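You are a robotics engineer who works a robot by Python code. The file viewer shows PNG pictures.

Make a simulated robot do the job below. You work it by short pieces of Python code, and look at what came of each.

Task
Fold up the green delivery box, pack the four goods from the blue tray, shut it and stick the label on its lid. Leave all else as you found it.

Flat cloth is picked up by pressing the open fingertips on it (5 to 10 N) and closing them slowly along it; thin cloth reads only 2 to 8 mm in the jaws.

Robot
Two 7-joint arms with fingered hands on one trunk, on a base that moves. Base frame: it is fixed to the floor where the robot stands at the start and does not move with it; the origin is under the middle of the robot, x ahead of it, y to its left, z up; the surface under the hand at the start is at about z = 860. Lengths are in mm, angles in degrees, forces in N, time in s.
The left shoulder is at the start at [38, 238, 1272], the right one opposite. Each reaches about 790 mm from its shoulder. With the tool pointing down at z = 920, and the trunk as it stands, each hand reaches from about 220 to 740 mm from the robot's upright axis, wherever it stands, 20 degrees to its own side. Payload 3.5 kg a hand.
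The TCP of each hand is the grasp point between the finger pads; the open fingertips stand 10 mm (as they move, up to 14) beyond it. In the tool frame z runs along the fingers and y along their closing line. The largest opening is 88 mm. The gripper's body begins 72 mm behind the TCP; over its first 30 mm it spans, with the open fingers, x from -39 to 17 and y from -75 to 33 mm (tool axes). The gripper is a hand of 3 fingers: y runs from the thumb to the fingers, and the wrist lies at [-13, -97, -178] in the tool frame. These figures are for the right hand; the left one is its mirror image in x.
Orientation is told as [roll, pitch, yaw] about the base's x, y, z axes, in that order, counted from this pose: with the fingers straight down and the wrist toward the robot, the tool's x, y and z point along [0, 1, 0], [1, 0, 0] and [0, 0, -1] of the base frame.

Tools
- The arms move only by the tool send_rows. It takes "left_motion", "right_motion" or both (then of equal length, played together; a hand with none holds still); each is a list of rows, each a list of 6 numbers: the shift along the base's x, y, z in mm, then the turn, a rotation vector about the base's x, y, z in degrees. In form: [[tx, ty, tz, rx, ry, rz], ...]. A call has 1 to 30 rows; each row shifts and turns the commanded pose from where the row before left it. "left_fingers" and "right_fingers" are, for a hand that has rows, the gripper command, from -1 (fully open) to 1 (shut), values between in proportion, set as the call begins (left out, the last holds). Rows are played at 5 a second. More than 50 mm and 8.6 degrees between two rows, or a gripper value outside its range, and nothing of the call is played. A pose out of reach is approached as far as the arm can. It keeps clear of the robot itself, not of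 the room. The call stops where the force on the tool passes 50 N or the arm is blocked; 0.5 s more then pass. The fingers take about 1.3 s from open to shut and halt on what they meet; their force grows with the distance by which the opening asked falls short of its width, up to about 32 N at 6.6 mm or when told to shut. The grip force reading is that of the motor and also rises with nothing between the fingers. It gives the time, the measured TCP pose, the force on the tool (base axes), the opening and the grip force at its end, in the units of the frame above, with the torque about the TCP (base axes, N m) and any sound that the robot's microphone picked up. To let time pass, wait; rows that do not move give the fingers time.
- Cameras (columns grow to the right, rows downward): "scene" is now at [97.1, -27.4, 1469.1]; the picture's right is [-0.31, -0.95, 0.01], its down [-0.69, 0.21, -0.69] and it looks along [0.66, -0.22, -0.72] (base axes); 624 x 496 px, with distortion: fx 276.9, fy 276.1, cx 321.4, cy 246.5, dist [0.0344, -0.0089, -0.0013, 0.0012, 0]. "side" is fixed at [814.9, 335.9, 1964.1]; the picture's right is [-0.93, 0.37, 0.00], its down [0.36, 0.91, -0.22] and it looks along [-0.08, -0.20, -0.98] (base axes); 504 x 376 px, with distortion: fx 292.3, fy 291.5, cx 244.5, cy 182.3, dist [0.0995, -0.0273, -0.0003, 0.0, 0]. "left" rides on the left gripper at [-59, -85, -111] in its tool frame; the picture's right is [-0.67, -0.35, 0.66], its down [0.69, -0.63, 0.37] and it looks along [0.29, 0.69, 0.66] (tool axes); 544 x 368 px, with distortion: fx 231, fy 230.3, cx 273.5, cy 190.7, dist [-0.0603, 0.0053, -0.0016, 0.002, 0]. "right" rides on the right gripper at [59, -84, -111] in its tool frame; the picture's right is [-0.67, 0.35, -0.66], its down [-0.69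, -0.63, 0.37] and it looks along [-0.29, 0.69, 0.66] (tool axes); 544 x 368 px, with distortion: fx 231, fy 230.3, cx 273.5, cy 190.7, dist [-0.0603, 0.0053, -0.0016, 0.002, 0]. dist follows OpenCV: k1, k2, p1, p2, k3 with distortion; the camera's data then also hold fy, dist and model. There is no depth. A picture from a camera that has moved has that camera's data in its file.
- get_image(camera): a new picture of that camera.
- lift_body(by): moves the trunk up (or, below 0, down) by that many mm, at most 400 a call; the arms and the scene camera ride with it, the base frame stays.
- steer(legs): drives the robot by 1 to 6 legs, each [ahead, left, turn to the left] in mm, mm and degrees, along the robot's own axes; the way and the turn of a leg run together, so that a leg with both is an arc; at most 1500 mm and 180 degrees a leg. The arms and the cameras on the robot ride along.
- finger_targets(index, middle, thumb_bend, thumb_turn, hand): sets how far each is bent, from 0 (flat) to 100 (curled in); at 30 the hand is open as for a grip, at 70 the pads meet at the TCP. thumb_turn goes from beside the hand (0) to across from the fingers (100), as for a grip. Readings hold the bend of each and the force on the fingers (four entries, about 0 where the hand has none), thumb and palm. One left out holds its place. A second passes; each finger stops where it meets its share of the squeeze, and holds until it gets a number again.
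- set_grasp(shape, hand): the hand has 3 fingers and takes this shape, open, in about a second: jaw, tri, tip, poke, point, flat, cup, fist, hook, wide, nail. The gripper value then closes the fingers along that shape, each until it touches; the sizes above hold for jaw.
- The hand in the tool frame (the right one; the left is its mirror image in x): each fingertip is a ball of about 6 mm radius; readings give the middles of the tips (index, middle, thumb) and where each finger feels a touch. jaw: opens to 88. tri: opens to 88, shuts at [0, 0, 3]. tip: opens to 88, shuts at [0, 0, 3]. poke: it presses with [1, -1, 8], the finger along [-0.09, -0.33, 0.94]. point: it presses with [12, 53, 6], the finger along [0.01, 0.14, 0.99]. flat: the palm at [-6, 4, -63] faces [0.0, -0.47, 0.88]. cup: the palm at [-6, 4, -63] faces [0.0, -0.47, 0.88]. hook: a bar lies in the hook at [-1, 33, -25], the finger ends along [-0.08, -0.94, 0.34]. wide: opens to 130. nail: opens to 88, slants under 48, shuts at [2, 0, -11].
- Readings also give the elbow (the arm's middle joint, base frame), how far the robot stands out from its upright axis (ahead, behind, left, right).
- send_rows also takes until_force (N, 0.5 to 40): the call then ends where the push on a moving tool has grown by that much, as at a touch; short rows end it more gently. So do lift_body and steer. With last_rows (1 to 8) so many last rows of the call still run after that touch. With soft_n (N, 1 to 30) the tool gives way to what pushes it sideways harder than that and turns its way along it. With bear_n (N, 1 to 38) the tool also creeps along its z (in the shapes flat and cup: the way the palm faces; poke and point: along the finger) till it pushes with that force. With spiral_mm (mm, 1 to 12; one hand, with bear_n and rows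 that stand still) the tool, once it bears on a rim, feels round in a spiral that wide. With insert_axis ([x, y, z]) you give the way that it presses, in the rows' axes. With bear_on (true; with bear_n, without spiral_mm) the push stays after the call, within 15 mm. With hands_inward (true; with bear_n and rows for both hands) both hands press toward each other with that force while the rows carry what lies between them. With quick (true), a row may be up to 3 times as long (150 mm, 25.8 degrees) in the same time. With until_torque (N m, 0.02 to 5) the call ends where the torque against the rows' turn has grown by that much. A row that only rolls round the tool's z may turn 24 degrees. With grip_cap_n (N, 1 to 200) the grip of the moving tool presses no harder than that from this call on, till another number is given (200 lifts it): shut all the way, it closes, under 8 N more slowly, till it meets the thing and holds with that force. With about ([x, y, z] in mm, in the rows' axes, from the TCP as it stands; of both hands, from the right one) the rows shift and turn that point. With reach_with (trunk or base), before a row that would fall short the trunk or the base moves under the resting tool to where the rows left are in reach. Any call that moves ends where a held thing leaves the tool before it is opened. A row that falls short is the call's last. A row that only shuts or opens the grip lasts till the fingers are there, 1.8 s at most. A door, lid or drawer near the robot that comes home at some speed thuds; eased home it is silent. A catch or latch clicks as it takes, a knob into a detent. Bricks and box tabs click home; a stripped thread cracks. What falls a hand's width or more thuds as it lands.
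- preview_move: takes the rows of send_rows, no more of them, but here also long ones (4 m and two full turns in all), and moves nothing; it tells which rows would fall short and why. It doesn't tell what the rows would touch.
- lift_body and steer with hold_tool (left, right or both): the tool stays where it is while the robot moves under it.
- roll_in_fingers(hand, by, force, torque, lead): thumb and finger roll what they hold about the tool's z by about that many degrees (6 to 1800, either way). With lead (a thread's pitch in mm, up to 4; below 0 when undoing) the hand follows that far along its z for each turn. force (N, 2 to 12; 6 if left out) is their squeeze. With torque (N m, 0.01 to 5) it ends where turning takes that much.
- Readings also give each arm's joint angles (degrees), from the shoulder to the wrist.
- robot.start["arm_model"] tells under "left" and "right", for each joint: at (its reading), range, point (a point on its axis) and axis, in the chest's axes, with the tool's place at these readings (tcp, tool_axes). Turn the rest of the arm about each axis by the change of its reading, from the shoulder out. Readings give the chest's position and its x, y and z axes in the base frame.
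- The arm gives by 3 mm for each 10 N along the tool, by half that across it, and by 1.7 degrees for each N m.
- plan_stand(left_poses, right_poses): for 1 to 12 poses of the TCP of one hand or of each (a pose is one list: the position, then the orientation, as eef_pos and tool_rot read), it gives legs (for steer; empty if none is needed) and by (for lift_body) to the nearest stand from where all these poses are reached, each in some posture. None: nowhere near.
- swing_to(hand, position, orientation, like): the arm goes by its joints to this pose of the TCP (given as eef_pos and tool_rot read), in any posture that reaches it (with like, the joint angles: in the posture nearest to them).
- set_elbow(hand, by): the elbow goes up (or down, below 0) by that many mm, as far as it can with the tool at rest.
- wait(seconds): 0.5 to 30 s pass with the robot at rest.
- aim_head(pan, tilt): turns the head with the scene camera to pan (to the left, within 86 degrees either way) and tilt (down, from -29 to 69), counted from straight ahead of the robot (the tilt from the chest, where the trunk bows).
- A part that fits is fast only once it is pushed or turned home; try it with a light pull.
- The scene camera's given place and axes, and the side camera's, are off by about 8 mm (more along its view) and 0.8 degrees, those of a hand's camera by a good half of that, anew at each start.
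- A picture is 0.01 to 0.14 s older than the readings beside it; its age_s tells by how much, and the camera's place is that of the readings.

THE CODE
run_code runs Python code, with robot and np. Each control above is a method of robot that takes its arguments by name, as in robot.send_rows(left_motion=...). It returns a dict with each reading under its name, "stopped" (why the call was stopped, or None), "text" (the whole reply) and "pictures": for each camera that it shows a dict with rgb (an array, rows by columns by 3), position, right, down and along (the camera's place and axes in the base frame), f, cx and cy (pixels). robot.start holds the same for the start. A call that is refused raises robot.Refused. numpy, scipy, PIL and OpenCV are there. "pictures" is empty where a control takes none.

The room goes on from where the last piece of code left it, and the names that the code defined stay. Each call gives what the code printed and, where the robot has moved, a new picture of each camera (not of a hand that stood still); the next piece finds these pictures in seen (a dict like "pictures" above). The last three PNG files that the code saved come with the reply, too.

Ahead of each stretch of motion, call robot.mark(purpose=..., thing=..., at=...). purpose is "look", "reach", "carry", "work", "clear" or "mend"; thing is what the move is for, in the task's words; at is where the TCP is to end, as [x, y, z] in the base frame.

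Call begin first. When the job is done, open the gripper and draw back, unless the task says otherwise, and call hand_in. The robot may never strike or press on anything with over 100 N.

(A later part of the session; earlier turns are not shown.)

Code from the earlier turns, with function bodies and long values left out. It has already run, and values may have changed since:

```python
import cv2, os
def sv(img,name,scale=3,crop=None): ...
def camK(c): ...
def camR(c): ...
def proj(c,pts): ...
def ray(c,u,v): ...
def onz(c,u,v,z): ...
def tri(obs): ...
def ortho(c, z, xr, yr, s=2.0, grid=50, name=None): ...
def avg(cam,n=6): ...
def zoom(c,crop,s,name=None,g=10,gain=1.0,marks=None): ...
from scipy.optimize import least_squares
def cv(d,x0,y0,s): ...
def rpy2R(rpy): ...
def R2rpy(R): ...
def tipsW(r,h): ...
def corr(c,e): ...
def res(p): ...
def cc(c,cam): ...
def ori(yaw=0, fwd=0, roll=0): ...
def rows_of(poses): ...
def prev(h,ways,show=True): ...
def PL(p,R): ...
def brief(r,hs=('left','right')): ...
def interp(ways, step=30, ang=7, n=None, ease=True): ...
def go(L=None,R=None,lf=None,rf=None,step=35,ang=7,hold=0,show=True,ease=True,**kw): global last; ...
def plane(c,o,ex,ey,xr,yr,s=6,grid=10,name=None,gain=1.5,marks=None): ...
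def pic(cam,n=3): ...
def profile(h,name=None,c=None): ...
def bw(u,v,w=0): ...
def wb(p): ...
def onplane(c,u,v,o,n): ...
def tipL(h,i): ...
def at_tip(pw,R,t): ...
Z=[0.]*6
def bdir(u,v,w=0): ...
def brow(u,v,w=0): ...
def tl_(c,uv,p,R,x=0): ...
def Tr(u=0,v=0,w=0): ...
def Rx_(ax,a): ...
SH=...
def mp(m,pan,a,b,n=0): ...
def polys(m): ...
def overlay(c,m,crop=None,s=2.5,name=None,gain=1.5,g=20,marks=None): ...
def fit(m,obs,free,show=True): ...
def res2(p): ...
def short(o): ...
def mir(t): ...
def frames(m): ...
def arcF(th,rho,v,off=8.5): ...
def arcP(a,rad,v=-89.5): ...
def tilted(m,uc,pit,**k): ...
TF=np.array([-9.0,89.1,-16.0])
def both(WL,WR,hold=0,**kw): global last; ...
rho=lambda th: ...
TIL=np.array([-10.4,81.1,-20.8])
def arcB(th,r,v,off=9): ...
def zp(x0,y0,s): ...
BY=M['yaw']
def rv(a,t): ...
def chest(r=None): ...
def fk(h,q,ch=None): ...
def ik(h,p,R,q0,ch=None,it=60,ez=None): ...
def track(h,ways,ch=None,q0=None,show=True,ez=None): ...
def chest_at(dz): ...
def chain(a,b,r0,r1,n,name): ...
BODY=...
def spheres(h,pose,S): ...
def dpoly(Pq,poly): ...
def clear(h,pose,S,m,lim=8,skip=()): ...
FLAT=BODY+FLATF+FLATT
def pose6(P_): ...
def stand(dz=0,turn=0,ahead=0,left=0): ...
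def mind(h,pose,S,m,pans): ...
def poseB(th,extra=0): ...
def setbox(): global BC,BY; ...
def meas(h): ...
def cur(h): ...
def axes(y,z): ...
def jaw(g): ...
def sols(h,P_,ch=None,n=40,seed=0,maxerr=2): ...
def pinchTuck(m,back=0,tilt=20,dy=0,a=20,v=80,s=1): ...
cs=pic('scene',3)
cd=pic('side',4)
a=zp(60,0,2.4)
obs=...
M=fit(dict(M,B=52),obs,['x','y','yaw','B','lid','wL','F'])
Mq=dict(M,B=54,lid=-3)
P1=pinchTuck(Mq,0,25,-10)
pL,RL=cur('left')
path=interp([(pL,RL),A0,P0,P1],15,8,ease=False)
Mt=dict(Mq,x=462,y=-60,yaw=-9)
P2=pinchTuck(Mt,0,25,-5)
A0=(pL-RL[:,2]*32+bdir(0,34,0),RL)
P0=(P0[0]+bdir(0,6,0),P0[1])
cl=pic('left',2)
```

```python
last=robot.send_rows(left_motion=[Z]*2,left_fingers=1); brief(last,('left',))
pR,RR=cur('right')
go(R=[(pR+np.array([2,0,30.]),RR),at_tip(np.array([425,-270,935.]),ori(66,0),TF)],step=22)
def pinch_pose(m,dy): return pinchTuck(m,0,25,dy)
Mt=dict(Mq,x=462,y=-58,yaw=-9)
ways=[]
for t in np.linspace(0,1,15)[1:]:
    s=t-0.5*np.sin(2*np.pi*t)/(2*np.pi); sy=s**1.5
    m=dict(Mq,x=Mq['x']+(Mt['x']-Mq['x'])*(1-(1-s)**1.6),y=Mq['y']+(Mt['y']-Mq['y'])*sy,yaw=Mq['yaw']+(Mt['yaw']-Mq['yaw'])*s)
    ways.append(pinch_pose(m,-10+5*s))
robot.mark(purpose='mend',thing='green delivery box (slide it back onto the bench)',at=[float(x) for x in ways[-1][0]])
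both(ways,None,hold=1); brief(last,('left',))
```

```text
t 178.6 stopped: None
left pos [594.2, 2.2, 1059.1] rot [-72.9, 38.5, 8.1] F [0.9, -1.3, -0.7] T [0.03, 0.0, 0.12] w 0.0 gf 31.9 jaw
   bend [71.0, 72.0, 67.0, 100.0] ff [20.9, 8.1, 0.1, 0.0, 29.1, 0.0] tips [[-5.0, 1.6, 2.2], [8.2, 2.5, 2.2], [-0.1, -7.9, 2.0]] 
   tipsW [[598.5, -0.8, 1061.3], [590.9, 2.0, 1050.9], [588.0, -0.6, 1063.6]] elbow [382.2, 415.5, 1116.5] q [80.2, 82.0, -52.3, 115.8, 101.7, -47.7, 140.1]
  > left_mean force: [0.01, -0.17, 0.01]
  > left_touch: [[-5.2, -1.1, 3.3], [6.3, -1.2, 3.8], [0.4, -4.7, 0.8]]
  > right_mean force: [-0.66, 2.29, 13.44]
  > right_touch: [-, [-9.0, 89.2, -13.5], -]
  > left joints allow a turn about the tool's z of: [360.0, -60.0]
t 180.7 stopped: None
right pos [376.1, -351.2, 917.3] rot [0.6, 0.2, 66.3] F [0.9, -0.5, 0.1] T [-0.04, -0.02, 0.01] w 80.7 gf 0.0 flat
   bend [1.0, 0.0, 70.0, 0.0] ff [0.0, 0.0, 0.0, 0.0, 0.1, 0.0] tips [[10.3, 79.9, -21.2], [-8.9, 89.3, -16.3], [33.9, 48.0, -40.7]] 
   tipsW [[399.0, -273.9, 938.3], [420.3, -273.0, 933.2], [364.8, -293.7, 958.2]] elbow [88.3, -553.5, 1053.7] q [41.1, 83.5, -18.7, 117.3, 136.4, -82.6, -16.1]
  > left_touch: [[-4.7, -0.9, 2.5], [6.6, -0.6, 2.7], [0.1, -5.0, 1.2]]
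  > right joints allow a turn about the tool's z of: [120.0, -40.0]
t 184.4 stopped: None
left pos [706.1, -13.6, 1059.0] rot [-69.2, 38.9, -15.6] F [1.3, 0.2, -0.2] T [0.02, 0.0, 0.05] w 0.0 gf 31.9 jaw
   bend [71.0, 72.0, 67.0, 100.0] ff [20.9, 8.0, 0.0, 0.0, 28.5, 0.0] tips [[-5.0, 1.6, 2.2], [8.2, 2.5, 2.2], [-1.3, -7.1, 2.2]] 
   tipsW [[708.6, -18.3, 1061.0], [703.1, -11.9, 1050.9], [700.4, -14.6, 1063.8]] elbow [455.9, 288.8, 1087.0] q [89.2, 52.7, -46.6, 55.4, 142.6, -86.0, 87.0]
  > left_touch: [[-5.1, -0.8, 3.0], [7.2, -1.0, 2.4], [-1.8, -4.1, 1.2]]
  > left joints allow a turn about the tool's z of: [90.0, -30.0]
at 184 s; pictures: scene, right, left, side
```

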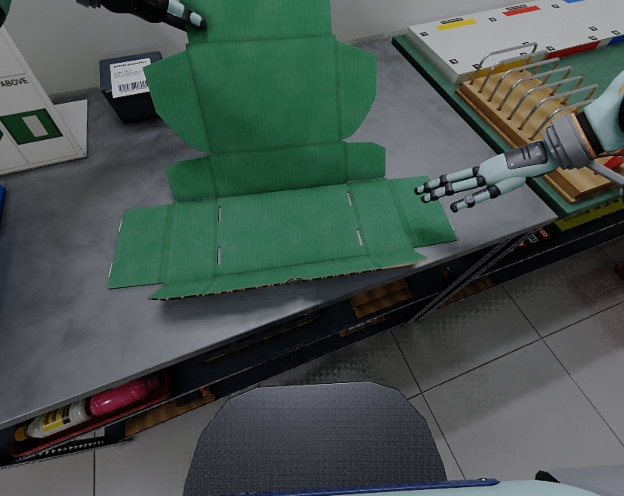

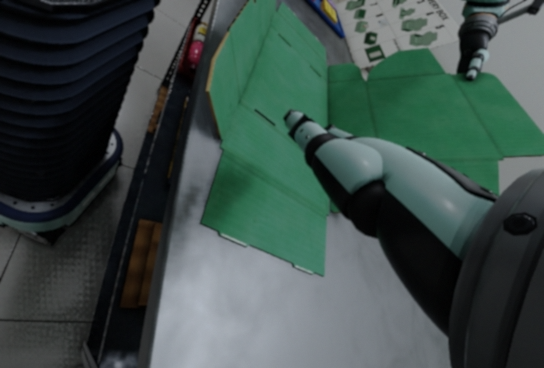

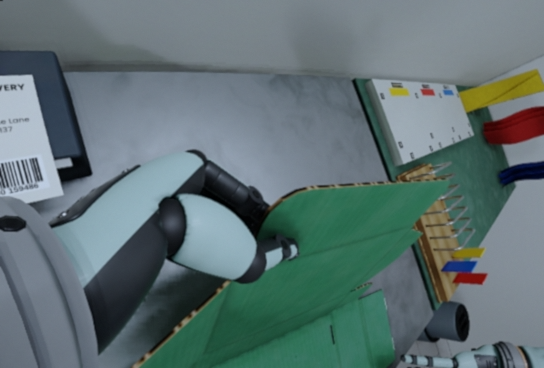

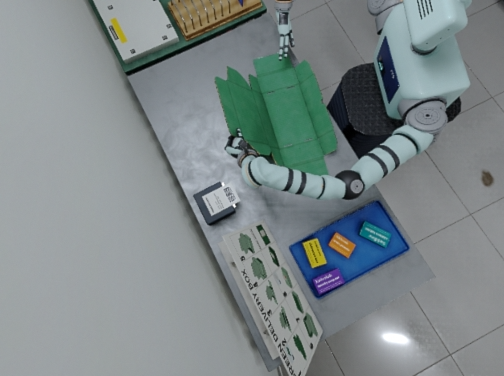

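```python
from scipy.ndimage import map_coordinates
def greenness(c):
    im=cv2.GaussianBlur(c['rgb'].astype(np.float32),(0,0),0.6); return (im[...,1]-im[...,0])/(im[...,1]+im[...,0]+20)
def samples(step=9):
    out=[]
    for k,P_ in SH.items():
        P_=np.array(P_,float)
        for i in range(len(P_)):
            a_,b_=P_[i],P_[(i+1)%len(P_)]; L=np.linalg.norm(b_-a_); n=max(1,int(L/step))
            for t in (np.arange(n)+.5)/n: out.append((k,a_+(b_-a_)*t,(b_-a_)/L))
    return out
SM=samples(); SMk=np.array([s[0] for s in SM]); SMp=np.array([s[1] for s in SM]); SMd=np.array([s[2] for s in SM])
def smW(m,d=0):
    f=frames(m); X=np.zeros((len(SM),3))
    for k in SH:
        i=SMk==k; q=SMp[i]+d*SMd[i]; X[i]=q@f[k][:3,:2].T+f[k][:3,3]-1.0*f[k][:3,2]
    return X
def sil(c,m,s=2):
    H,W=c['rgb'].shape[:2]; im=np.zeros((H*s,W*s),np.uint8)
    for k,P_ in polys(m).items():
        if k.startswith('slot'): continue
        Q=np.vstack([np.linspace(P_[i],P_[(i+1)%len(P_)],8) for i in range(len(P_))]); uv=proj(c,Q)
        if (uv[:,0]<-5000).any(): uv=uv[uv[:,0]>-5000]
        if len(uv)>2: cv2.fillPoly(im,[((uv+.5)*s).astype(np.int32)],255)
    return cv2.morphologyEx(im,cv2.MORPH_CLOSE,np.ones((3,3)))
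def autofit(m,cams,free,rads=(14,8,4,3),show=True):
    m=dict(m); G=[greenness(c) for c in cams]
    for rad in rads:
        X=smW(m); X2=smW(m,2); data=[]
        for c,g in zip(cams,G):
            H,W=g.shape; uv=proj(c,X); t=proj(c,X2)-uv; t/=np.linalg.norm(t,axis=1,keepdims=True)+1e-9; nrm=np.c_[t[:,1],-t[:,0]]; S_=sil(c,m)
            at=lambda p:map_coordinates(S_,[(p[:,1]+.5)*2,(p[:,0]+.5)*2],order=0)>0
            p_,n_=at(uv+2.5*nrm),at(uv-2.5*nrm); nrm[p_]*=-1
            ok=(p_!=n_)&(uv[:,0]>4)&(uv[:,0]<W-4)&(uv[:,1]>4)&(uv[:,1]<H-4)
            ts=np.arange(-rad,rad+.01,.25); P_=uv[:,None]+ts[None,:,None]*nrm[:,None]
            v=map_coordinates(g,[P_[...,1],P_[...,0]],order=1,mode='nearest'); thr=0.5*np.percentile(g[S_[::2,::2]>0],60)+0.01
            cr=(v[:,:-1]>thr)&(v[:,1:]<=thr); cost=np.where(cr,np.abs(ts[:-1])[None],99); j=cost.argmin(1); ok&=cost.min(1)<99
            tgt=uv+(ts[j]+.125)[:,None]*nrm; data.append((c,ok,tgt[ok],nrm[ok]))
        def f(p):
            mm=dict(m); mm.update(zip(free,p)); X=smW(mm)
            return np.concatenate([((proj(c,X[ok])-tg)*nr).sum(1) for c,ok,tg,nr in data]+[0.02*(np.array(p)-[m.get(k,0) for k in free])])
        s_=least_squares(f,[m.get(k,0) for k in free],loss='cauchy',f_scale=max(0.6,rad/5),max_nfev=15); m.update(zip(free,map(float,s_.x)))
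    if show: print({k:round(m[k],1) for k in free},'n',len(s_.fun),'med',np.round(np.median(np.abs(s_.fun)),2))
    return m
cs=pic('scene',3); cd=pic('side',3); cr=pic('right',2)
M=autofit(dict(Mt,x=470),[cs,cd],['x','y','yaw','B','lid','F','wL','wR','tuck','z','pit','rol']); setbox()
overlay(cs,M,(80,0,480,320),3,'s.png',1.6); overlay(cr,M,None,2.3,'r.png',1.5,40);
```

```text
{'x': 461.6, 'y': -69.8, 'yaw': -6.5, 'B': 53.4, 'lid': -1.9, 'F': 52.3, 'wL': 17.4, 'wR': -1.7, 'tuck': -0.4, 'z': 862.4, 'pit': -0.7, 'rol': 0.0} n 399 med 0.37
at 184 s; pictures: s.png, r.png
```

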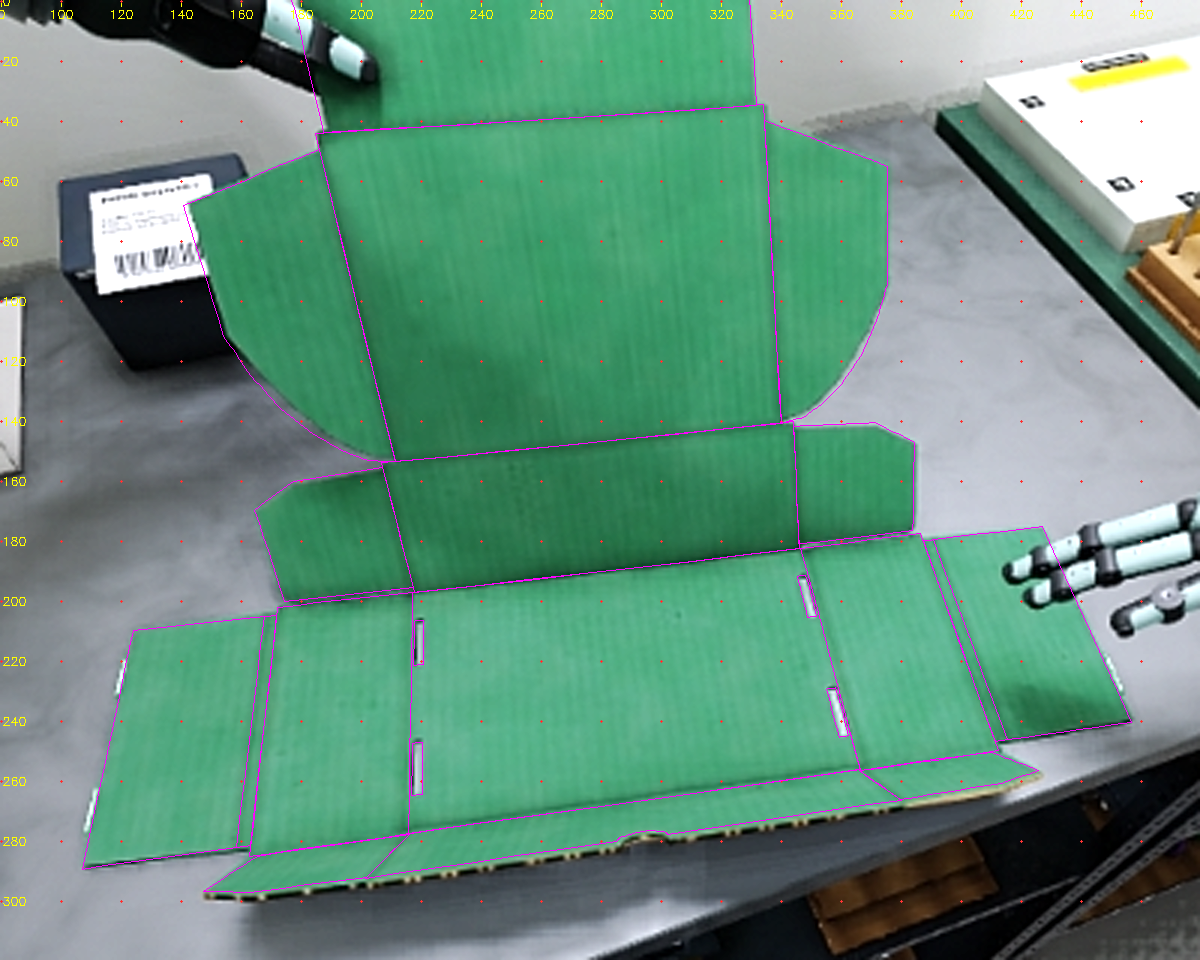

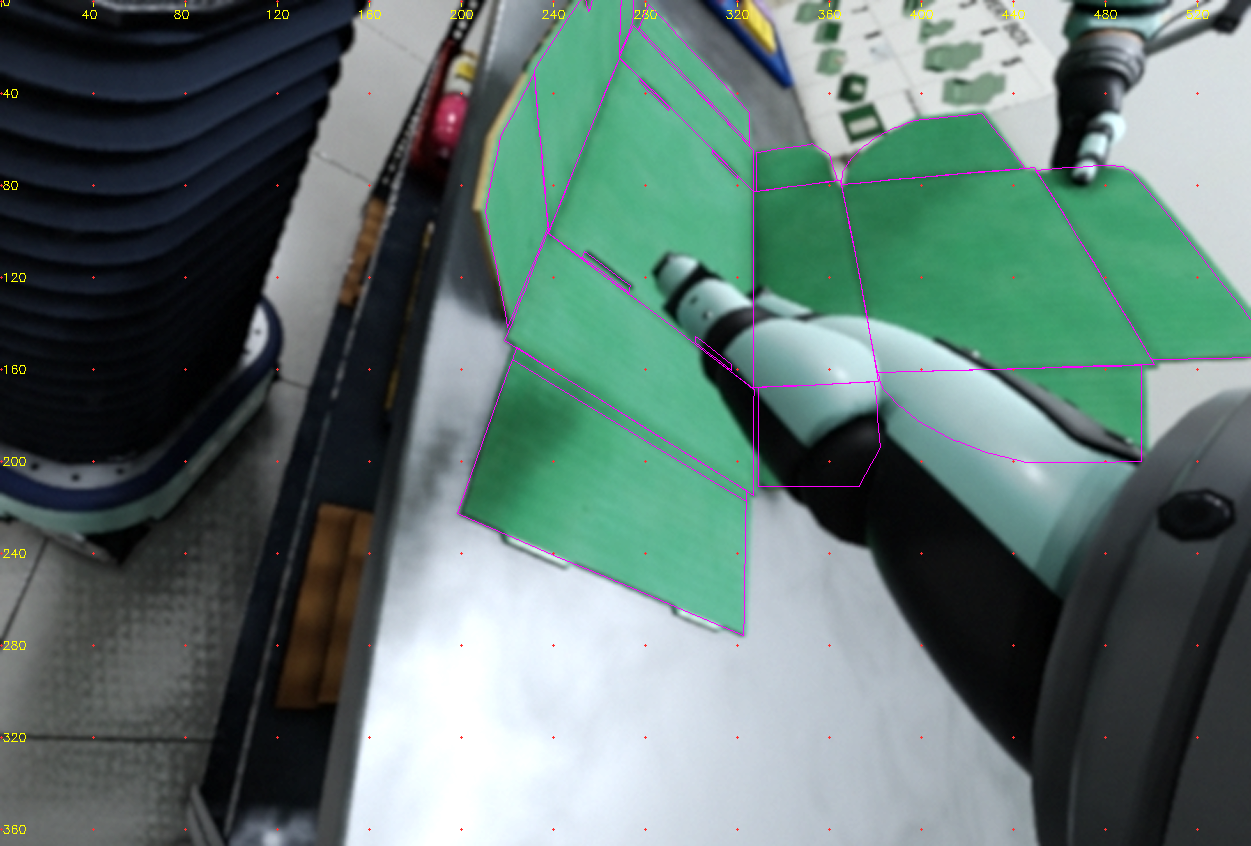

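```python
M.update(z=863,pit=0,rol=0,wL=22,F=49)
RH1=at_tip(bw(8,-230,12),ori(BY+76,0),TF)
robot.mark(purpose='work',thing='hold the green delivery box down',at=[float(x) for x in RH1[0]])
go(R=[at_tip(bw(4,-228,35),ori(BY+75,0),TF),RH1],step=20,show=False)
last=robot.send_rows(right_motion=[Z]*7,bear_n=20,insert_axis=[0,0,-1],bear_on=True); brief(last,('right',))
Mq=dict(M,B=53,lid=-3)
def poseB(th,extra=0,v=None,m=None):
    r=np.interp(th,[50,110,135,155,170],[150,145,125,92,78]); v=v or np.interp(th,[50,110,168],[66,55,30])
    R=ori(BY+np.interp(th,[50,110,168],[-84,-92,-78]),np.interp(th,[50,100,135,168],[24,22,12,4]),np.interp(th,[50,100,150],[8,8,0]))
    m=dict(M,B=th,lid=0)
    for off in np.arange(60,4,-0.5):
        P_=at_tip(arcB(th,r,60,off),R,TIL)
        if mind('left',P_,FLAT,m,('lid','wL','B'))<=0: break
    return at_tip(arcB(th,r,v,off+extra),R,TIL)
ths=[52,60,68,75,82,90,98,105,112,120,128,135,143,150,156,162,166,170]
PB={t:poseB(t) for t in ths}
pL,RL=cur('left'); A0=(pL-RL[:,2]*40+bdir(0,30,0),RL); B0=poseB(52,12,200); B1=poseB(52,10,120)
print(np.round(A0[0]),np.round(B0[0]),np.round(B1[0]),np.round(PB[52][0]))
path=interp([(pL,RL),A0,B0,B1,PB[52]],25,10,ease=False)
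for P_ in path: print(np.round(P_[0]),clear('left',P_,BODY+jaw(50),Mq,10),clear('left',P_,FLAT,Mq,10))
track('left',path[::2]+[PB[t] for t in ths[::3]],ez=1060);
```

```text
t 188.1 stopped: None
right pos [407.0, -378.6, 840.8] rot [-0.7, -2.6, 69.2] F [-0.8, -5.1, 16.6] T [1.47, -0.59, 0.03] w 0.0 gf 0.1 flat
   bend [0.0, 0.0, 70.0, 0.0] ff [6.6, 10.1, 0.0, 0.0, 0.0, 0.1] tips [[10.4, 81.6, -22.2], [-9.1, 93.2, -21.6], [33.9, 48.0, -40.7]] 
   tipsW [[425.6, -299.5, 866.6], [448.0, -295.6, 866.7], [391.2, -323.3, 883.2]] elbow [96.2, -547.3, 998.1] q [36.5, 73.4, -21.2, 105.3, 131.4, -83.1, -31.3]
  > left_mean force: [0.85, 0.56, 0.57]
  > left_touch: [[-4.6, -0.6, 2.4], [4.9, -1.6, 3.8], [-1.4, -4.4, 1.7]]
  > right_mean force: [-1.88, -3.93, 9.82]
  > right_touch: [[10.2, 82.7, -17.6], [-9.6, 92.1, -16.8], -]
  > right joints allow a turn about the tool's z of: [130.0, -220.0]
[ 727.   50. 1070.] [708. 171. 903.] [698.  92. 904.] [684.  39. 910.]
[ 705.  -14. 1059.] {} {}
[ 713.    9. 1063.] {} {}
[ 721.   32. 1067.] {} {}
[ 726.   52. 1067.] {} {}
[ 725.   62. 1054.] {} {}
[ 723.   71. 1041.] {} {}
[ 722.   81. 1028.] {} {}
[ 721.   90. 1015.] {} {}
[ 719.  100. 1001.] {} {}
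[718. 109. 988.] {} {}
[716. 119. 975.] {} {}
[715. 128. 962.] {} {}
[713. 138. 949.] {} {}
[712. 147. 936.] {} {}
[710. 157. 923.] {} {}
[709. 166. 909.] {} {}
[707. 159. 903.] {} {}
[703. 134. 903.] {} {}
[700. 110. 904.] {} {}
[696.  86. 905.] {} {}
[690.  62. 908.] {} {'thumb-wL': 9}
[684.  39. 910.] {} {'thumb-lid': -1, 'thumb-wL': -1}
[ 705  -14 1059] q [ 85  46 -29  53 131 -96  93] err 0 0.0 elb [ 461  267 1060] wr [ 709  163 1160]
[ 721   32 1067] q [  85   43  -13   44  126 -111   94] err 0 0.0 elb [ 463  256 1060] wr [ 725  208 1168]
[ 725   62 1054] q [  84   43   -9   40  125 -113   78] err 0 0.0 elb [ 462  261 1060] wr [ 732  236 1157]
[ 722   81 1028] q [  83   49  -24   41  136 -104   51] err 0 0.0 elb [ 456  287 1060] wr [ 731  253 1135]
[ 719  100 1001] q [ 81  54 -35  43 146 -97  24] err 0 0.0 elb [ 449  307 1060] wr [ 729  269 1113]
[716 119 975] q [ 80  58 -44  44 155 -92  -2] err 0 0.0 elb [ 442  325 1060] wr [ 725  285 1091]
[713 138 949] q [ 78  61 -49  46 162 -89 -26] err 0 0.0 elb [ 435  341 1056] wr [ 719  301 1069]
[710 157 923] q [ 73  61 -44  48 162 -91 -47] err 0 0.0 elb [ 426  352 1039] wr [ 712  319 1045]
[707 159 903] q [ 69  62 -43  51 162 -90 -63] err 0 0.0 elb [ 420  360 1029] wr [ 704  320 1027]
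[700 110 904] q [ 72  62 -51  59 161 -78 -64] err 0 0.0 elb [ 423  356 1036] wr [ 697  271 1028]
[690  62 908] q [ 77  62 -60  65 161 -68 -65] err 0 0.0 elb [ 430  349 1050] wr [ 687  223 1031]
[684  39 910] q [ 80  62 -65  68 162 -62 -66] err 0 0.0 elb [ 434  343 1060] wr [ 681  199 1034]
[641  39 947] q [ 75  67 -53  82 153 -65 -53] err 0 0.0 elb [ 417  371 1060] wr [ 646  198 1074]
[584  42 963] q [ 69  73 -46  96 148 -64 -46] err 0 0.0 elb [ 396  400 1060] wr [ 598  198 1092]
[523  47 952] q [ 62  77 -40 112 137 -62 -30] err 0 0.0 elb [ 375  422 1060] wr [ 538  189 1097]
[478  47 907] q [ 60  79 -44 124 121 -56 -13] err 0 0.0 elb [ 364  432 1060] wr [ 488  173 1066]
[471  42 869] q [ 64  78 -54 126 108 -52  -2] err 0 0.0 elb [ 374  423 1060] wr [ 476  156 1037]
at 188 s; pictures: scene, right, side
```

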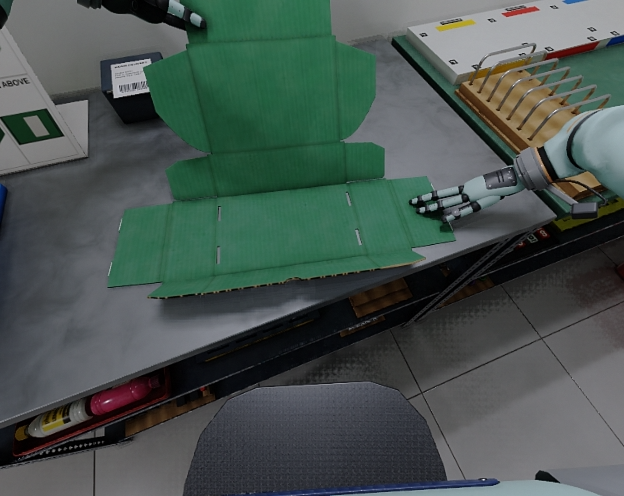

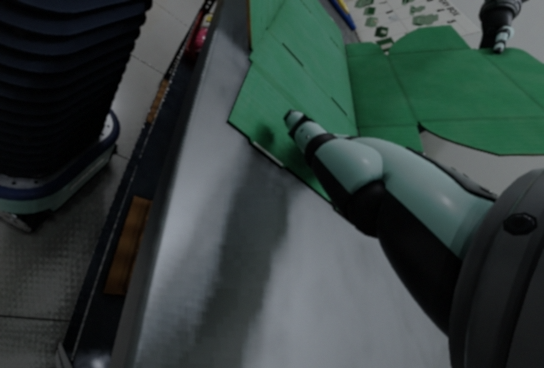

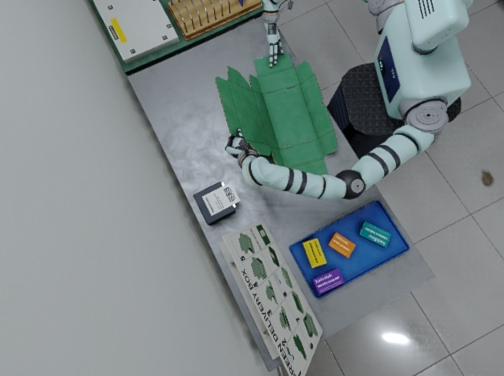

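```python
robot.mark(purpose='reach',thing='back wall and lid of the green delivery box',at=[float(x) for x in PB[52][0]])
last=robot.send_rows(left_motion=[Z]*2,left_fingers=-0.3)
A1=interp([A0,B0],25,10,ease=False)[2]
go(L=[A0,A1],step=30,show=False)
last=robot.set_grasp(shape='flat',hand='left')
go(L=[poseB(48,12,190),poseB(48,8,120),PB[52]],step=35,ang=8,show=False)
brief(last)
cs=pic('scene',2); cd=pic('side',2)
M=autofit(M,[cs,cd],['x','y','yaw','B','lid']); setbox()
```

```text
t 198.8 stopped: None
left pos [682.5, 37.0, 910.8] rot [8.6, -24.1, -94.0] F [0.2, -0.1, -0.4] T [0.02, 0.01, -0.02] w 0.0 gf 0.1 flat
   bend [0.0, 0.0, 70.0, 0.0] ff [0.0, 0.0, 0.0, 0.0, 0.0, 0.0] tips [[-10.6, 80.5, -20.8], [10.1, 89.4, -16.6], [-33.2, 47.4, -40.1]] 
   tipsW [[664.4, -27.6, 961.0], [684.8, -37.6, 963.7], [641.7, 10.7, 961.8]] elbow [423.7, 296.8, 945.3] q [60.8, 40.7, -10.4, 69.2, 123.9, -93.1, -37.1]
right pos [407.3, -376.4, 843.8] rot [-1.0, -3.2, 69.2] F [0.5, 0.6, 21.1] T [1.67, -0.8, 0.05] w 0.0 gf 0.1 flat
   bend [0.0, 0.0, 70.0, 0.0] ff [0.0, 21.1, 0.1, 0.0, 0.0, 0.0] tips [[9.8, 81.6, -20.9], [-9.6, 88.9, -16.3], [33.9, 48.0, -40.7]] 
   tipsW [[426.3, -297.7, 869.0], [447.2, -297.6, 865.2], [391.2, -321.4, 886.5]] elbow [96.0, -544.8, 994.4] q [36.4, 73.7, -20.4, 105.7, 132.0, -82.7, -31.5]
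  > right_touch: [-, [-8.8, 89.4, -13.8], -]
  > left joints allow a turn about the tool's z of: [60.0, -150.0]
{'x': 463.7, 'y': -68.5, 'yaw': -6.7, 'B': 53.1, 'lid': -0.3} n 409 med 0.58
at 199 s; pictures: scene, left, side
```

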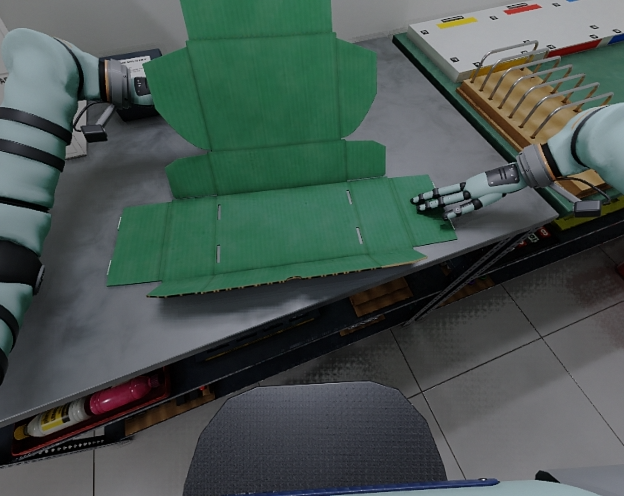

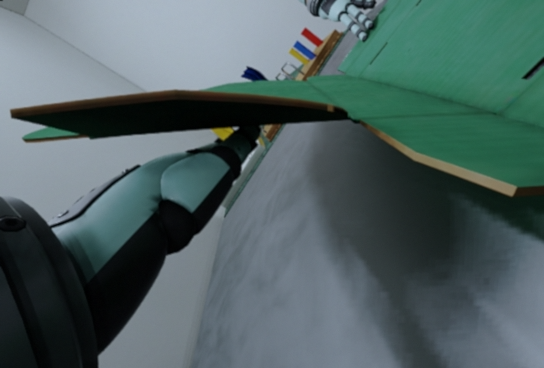

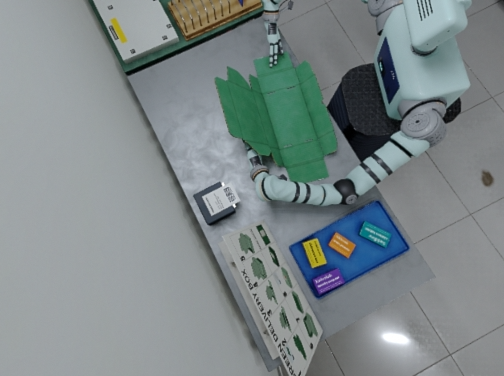

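```python
PB={t:poseB(t) for t in ths}
robot.mark(purpose='work',thing='back wall of the green delivery box',at=[float(x) for x in PB[162][0]])
last=robot.set_elbow(hand='left',by=60); print(last['left_elbow'],last['left_joint angles'])
both([PB[t] for t in ths if 52<t<=162],None,hold=1); brief(last)
cs=pic('scene',2); cd=pic('side',2); cl=pic('left',2); cr=pic('right',2)
m=autofit(dict(M,B=160,lid=2),[cs,cd,cr],['x','y','yaw','B','lid'],rads=(6,4,3))
overlay(cr,m,None,2.3,'r.png',1.5,40); overlay(cl,m,None,2.3,'l.png',1.5,40);
```

```text
[428.6, 339.8, 1011.0] [68.8, 56.2, -40.6, 69.7, 143.6, -71.7, -51.7]
t 203.7 stopped: None
left pos [473.8, 43.5, 875.6] rot [0.4, -8.2, -86.4] F [-1.9, 4.1, 15.2] T [-1.32, -0.03, -0.07] w 0.0 gf 0.1 flat
   bend [0.0, 0.0, 70.0, 0.0] ff [7.9, 5.3, 0.0, 0.0, 1.6, 0.0] tips [[-12.3, 85.9, -26.5], [11.0, 93.5, -21.3], [-35.9, 46.3, -39.1]] 
   tipsW [[466.4, -38.4, 914.0], [490.2, -45.1, 910.1], [440.2, 1.0, 920.7]] elbow [372.0, 430.6, 1058.1] q [62.5, 79.6, -51.8, 125.6, 111.4, -50.0, -6.3]
right pos [406.4, -377.1, 843.0] rot [-1.0, -3.4, 69.1] F [0.6, 0.2, 21.5] T [1.68, -0.83, -0.03] w 0.0 gf 0.1 flat
   bend [0.0, 0.0, 70.0, 0.0] ff [0.0, 21.5, 0.0, 0.0, 0.1, 0.0] tips [[9.8, 81.6, -20.9], [-9.6, 88.9, -16.3], [33.9, 48.0, -40.7]] 
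   tipsW [[425.5, -298.5, 868.5], [446.4, -298.4, 864.7], [390.3, -322.2, 885.9]] elbow [100.5, -543.6, 994.6] q [36.7, 73.7, -20.4, 105.5, 132.2, -82.8, -31.4]
  > left_touch: [[-11.7, 84.5, -24.2], [9.1, 92.5, -18.8], [-40.6, 47.2, -32.6]]
  > right_touch: [-, [-8.3, 88.9, -11.7], -]
  > left joints allow a turn about the tool's z of: [100.0, -100.0]
{'x': 460.5, 'y': -67.9, 'yaw': -6.6, 'B': 147.6, 'lid': 27.5} n 445 med 0.59
at 207 s; pictures: scene, left, side, r.png, l.png
```

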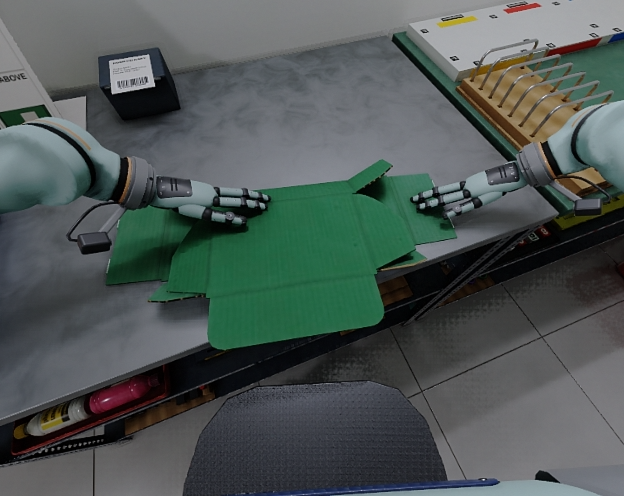

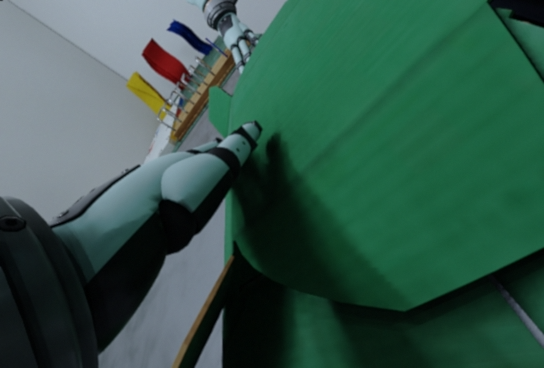

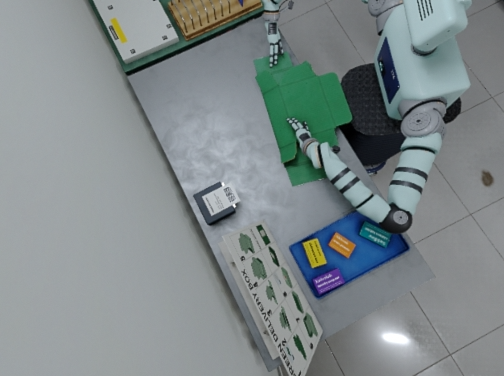

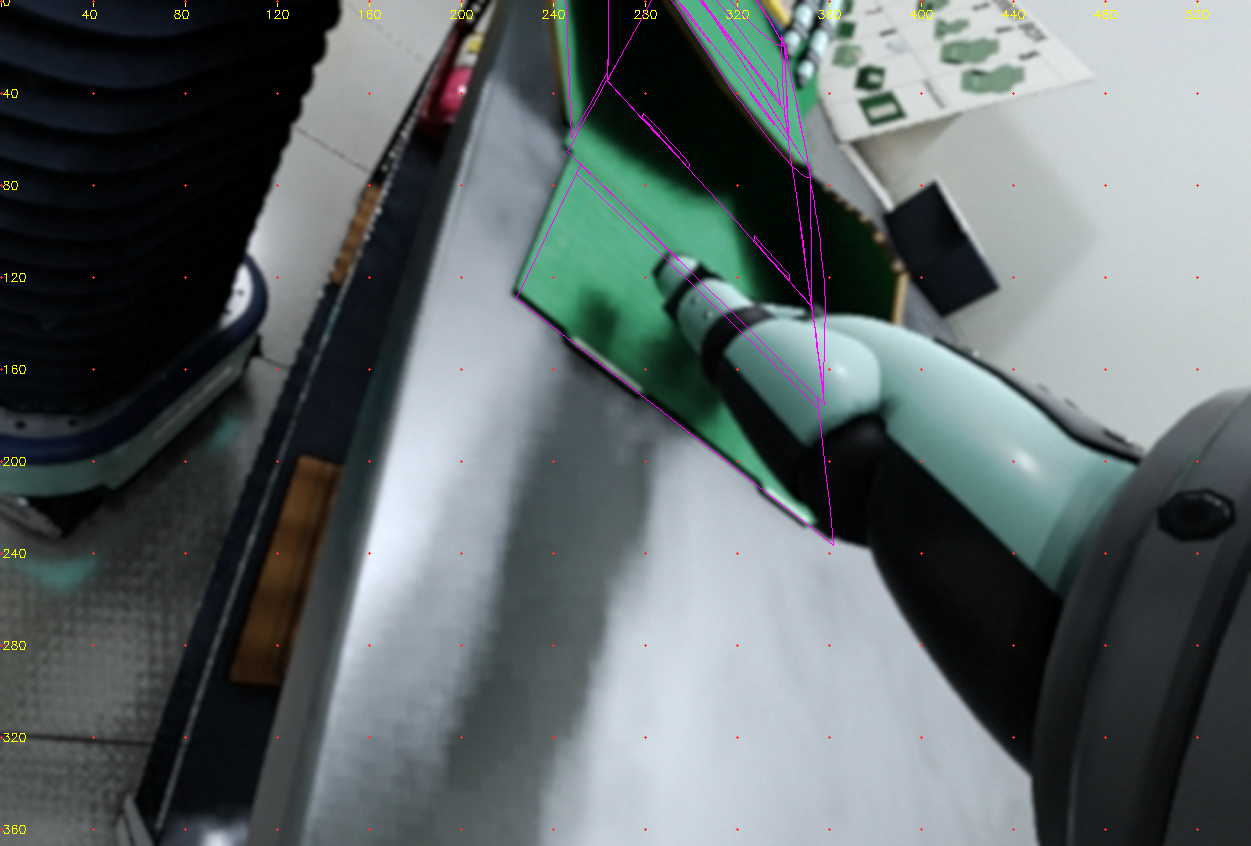

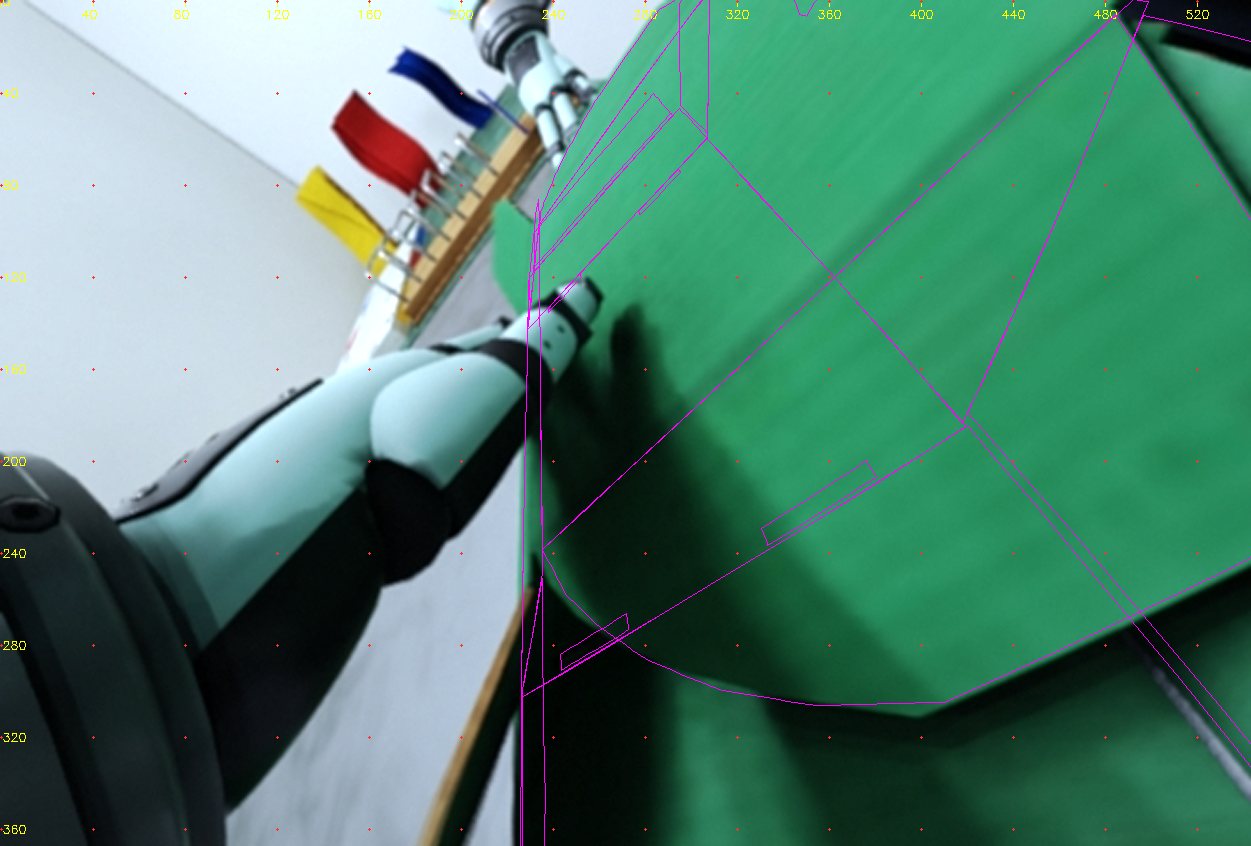

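```python
print([l for l in last['text'].split('\n') if 'sound' in l or 'heard' in l])
m=autofit(dict(m,eBL=-35,eBR=-35),[cs,cd,cr,cl],['B','lid','eBL','eBR','wL','wR','tuck','F'],rads=(10,6,4,3))
overlay(cs,m,(130,140,440,360),4,'s.png',1.6); overlay(cr,m,(200,0,440,200),5,'r.png',2.2,40); overlay(cl,m,None,2.3,'l.png',1.8,40);
```

```text
[]
{'B': 147.6, 'lid': 26.7, 'eBL': -22.5, 'eBR': -20.7, 'wL': 29.3, 'wR': 0.2, 'tuck': 3.4, 'F': 51.7} n 508 med 0.56
at 207 s; pictures: s.png, r.png, l.png
```

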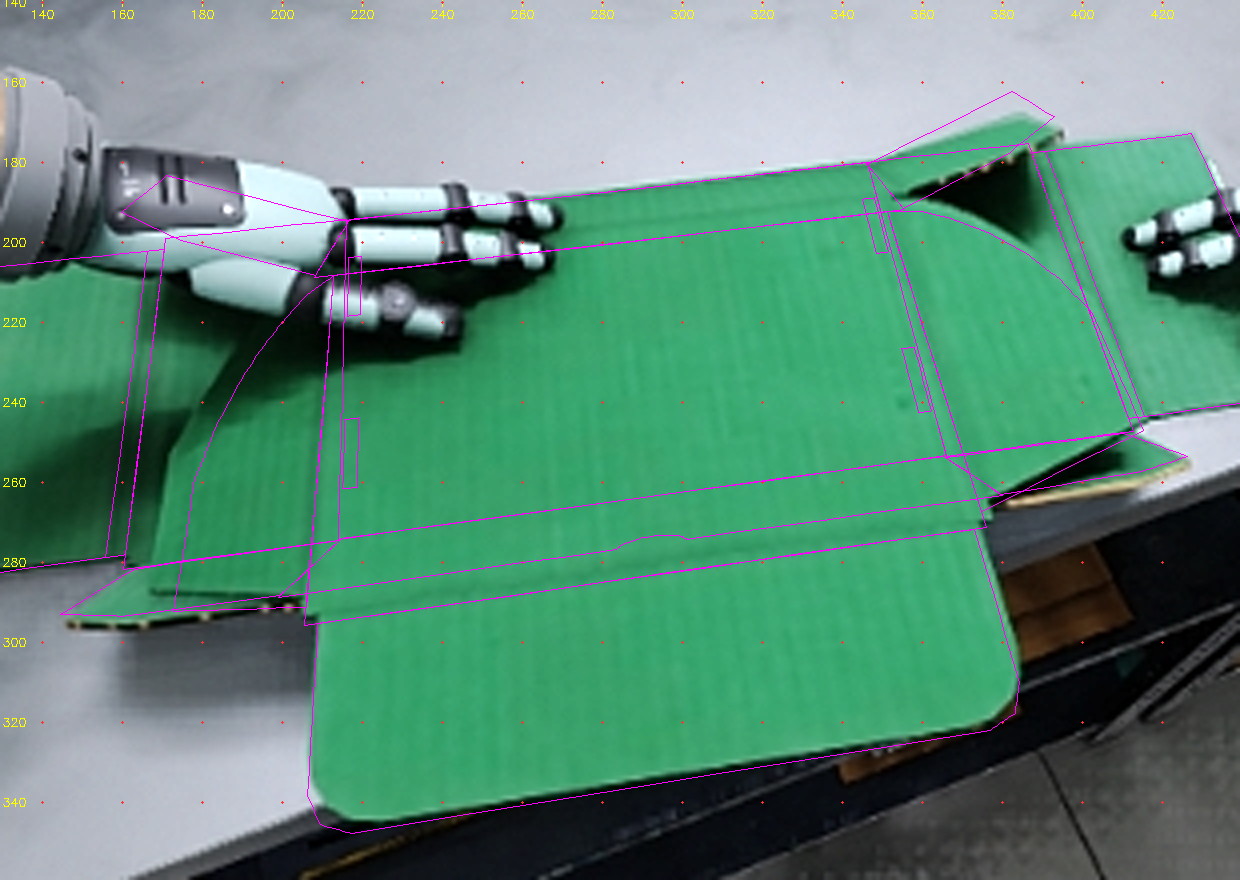

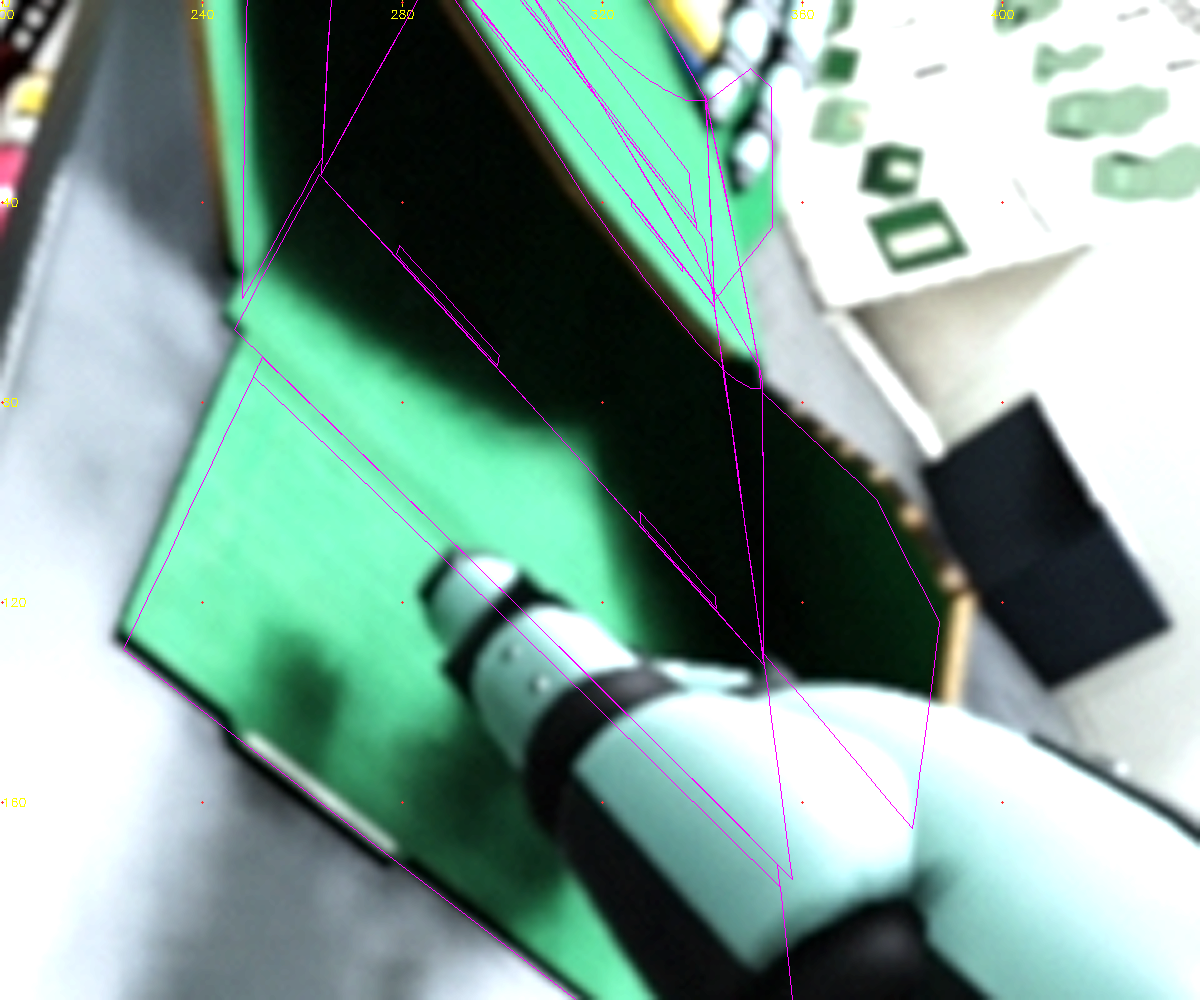

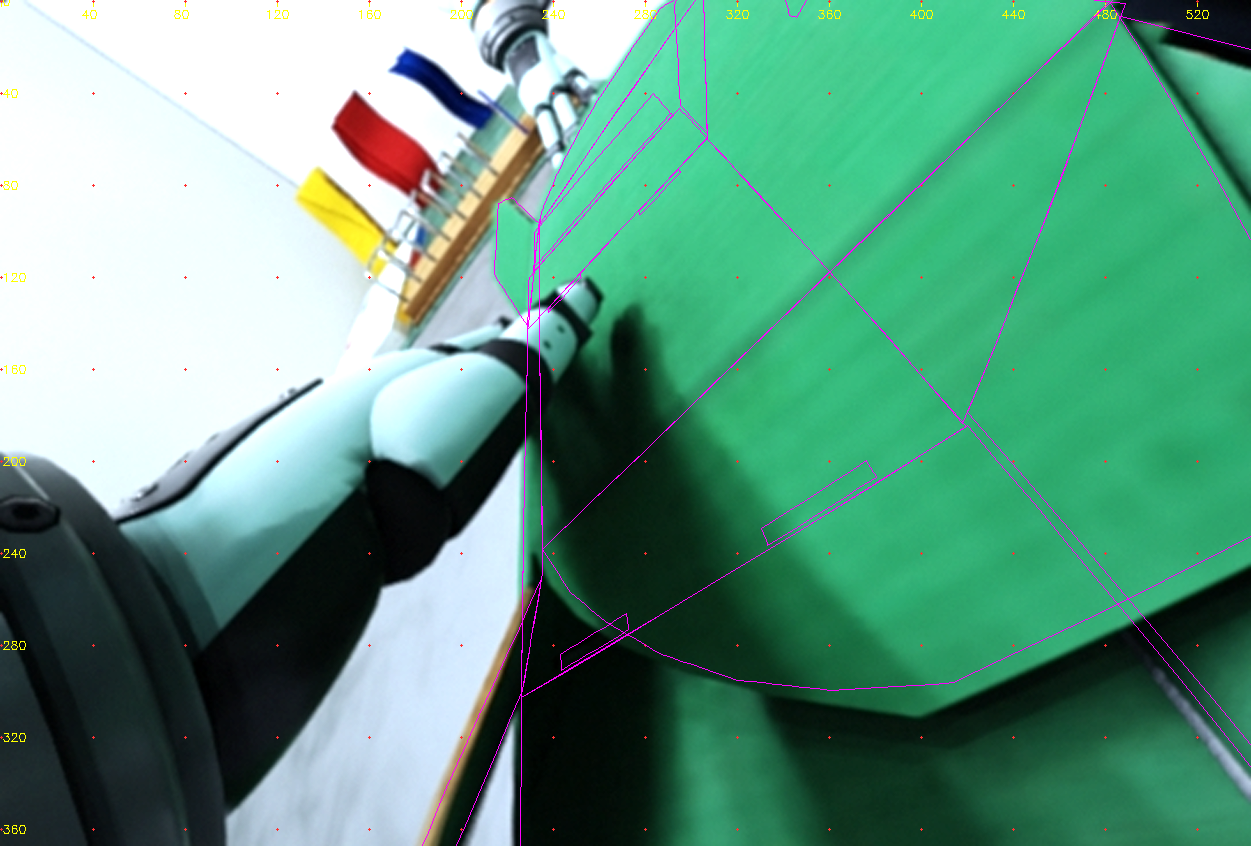

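```python
robot.mark(purpose='clear',thing='back wall of the green delivery box',at=[float(x) for x in poseB(66,15,200)[0]])
W=[PB[t] for t in (156,150,143,135,128,120,112,105,98,90,82,75)]+[poseB(69,4,85),poseB(66,10,120),poseB(66,14,160),poseB(68,15,200)]
both(W,None); brief(last,('left',))
cs=pic('scene',3); cd=pic('side',3)
M=autofit(dict(M,B=68,lid=10,wL=25),[cs,cd],['x','y','yaw','B','lid','eBL','eBR','wL','wR','tuck','F']); setbox()
overlay(cs,M,(80,0,480,320),3,'s.png',1.6); overlay(cd,M,(215,35,365,200),6,'d.png',1.3);
```

```text
t 211.2 stopped: None
left pos [687.8, 177.0, 930.6] rot [8.2, -22.5, -96.5] F [-0.8, 0.7, -0.8] T [0.01, 0.0, 0.02] w 80.6 gf 0.0 flat
   bend [0.0, 0.0, 70.0, 0.0] ff [0.0, 0.0, 0.1, 0.0, 0.1, 0.0] tips [[-10.1, 80.6, -20.7], [9.4, 89.4, -15.7], [-34.5, 48.3, -39.7]] 
   tipsW [[667.3, 111.7, 979.0], [686.2, 100.6, 980.4], [644.7, 150.2, 980.8]] elbow [412.3, 371.0, 1004.9] q [62.3, 60.2, -20.8, 58.0, 151.4, -102.9, -48.3]
  > right_touch: [-, [-8.7, 88.6, -13.4], -]
  > left joints allow a turn about the tool's z of: [40.0, -180.0]
{'x': 460.6, 'y': -68.5, 'yaw': -6.7, 'B': 80.5, 'lid': -2.1, 'eBL': 0.9, 'eBR': 4.3, 'wL': 45.3, 'wR': 47.8, 'tuck': -0.4, 'F': 46.4} n 576 med 0.57
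at 211 s; pictures: scene, left, side, s.png, d.png
```

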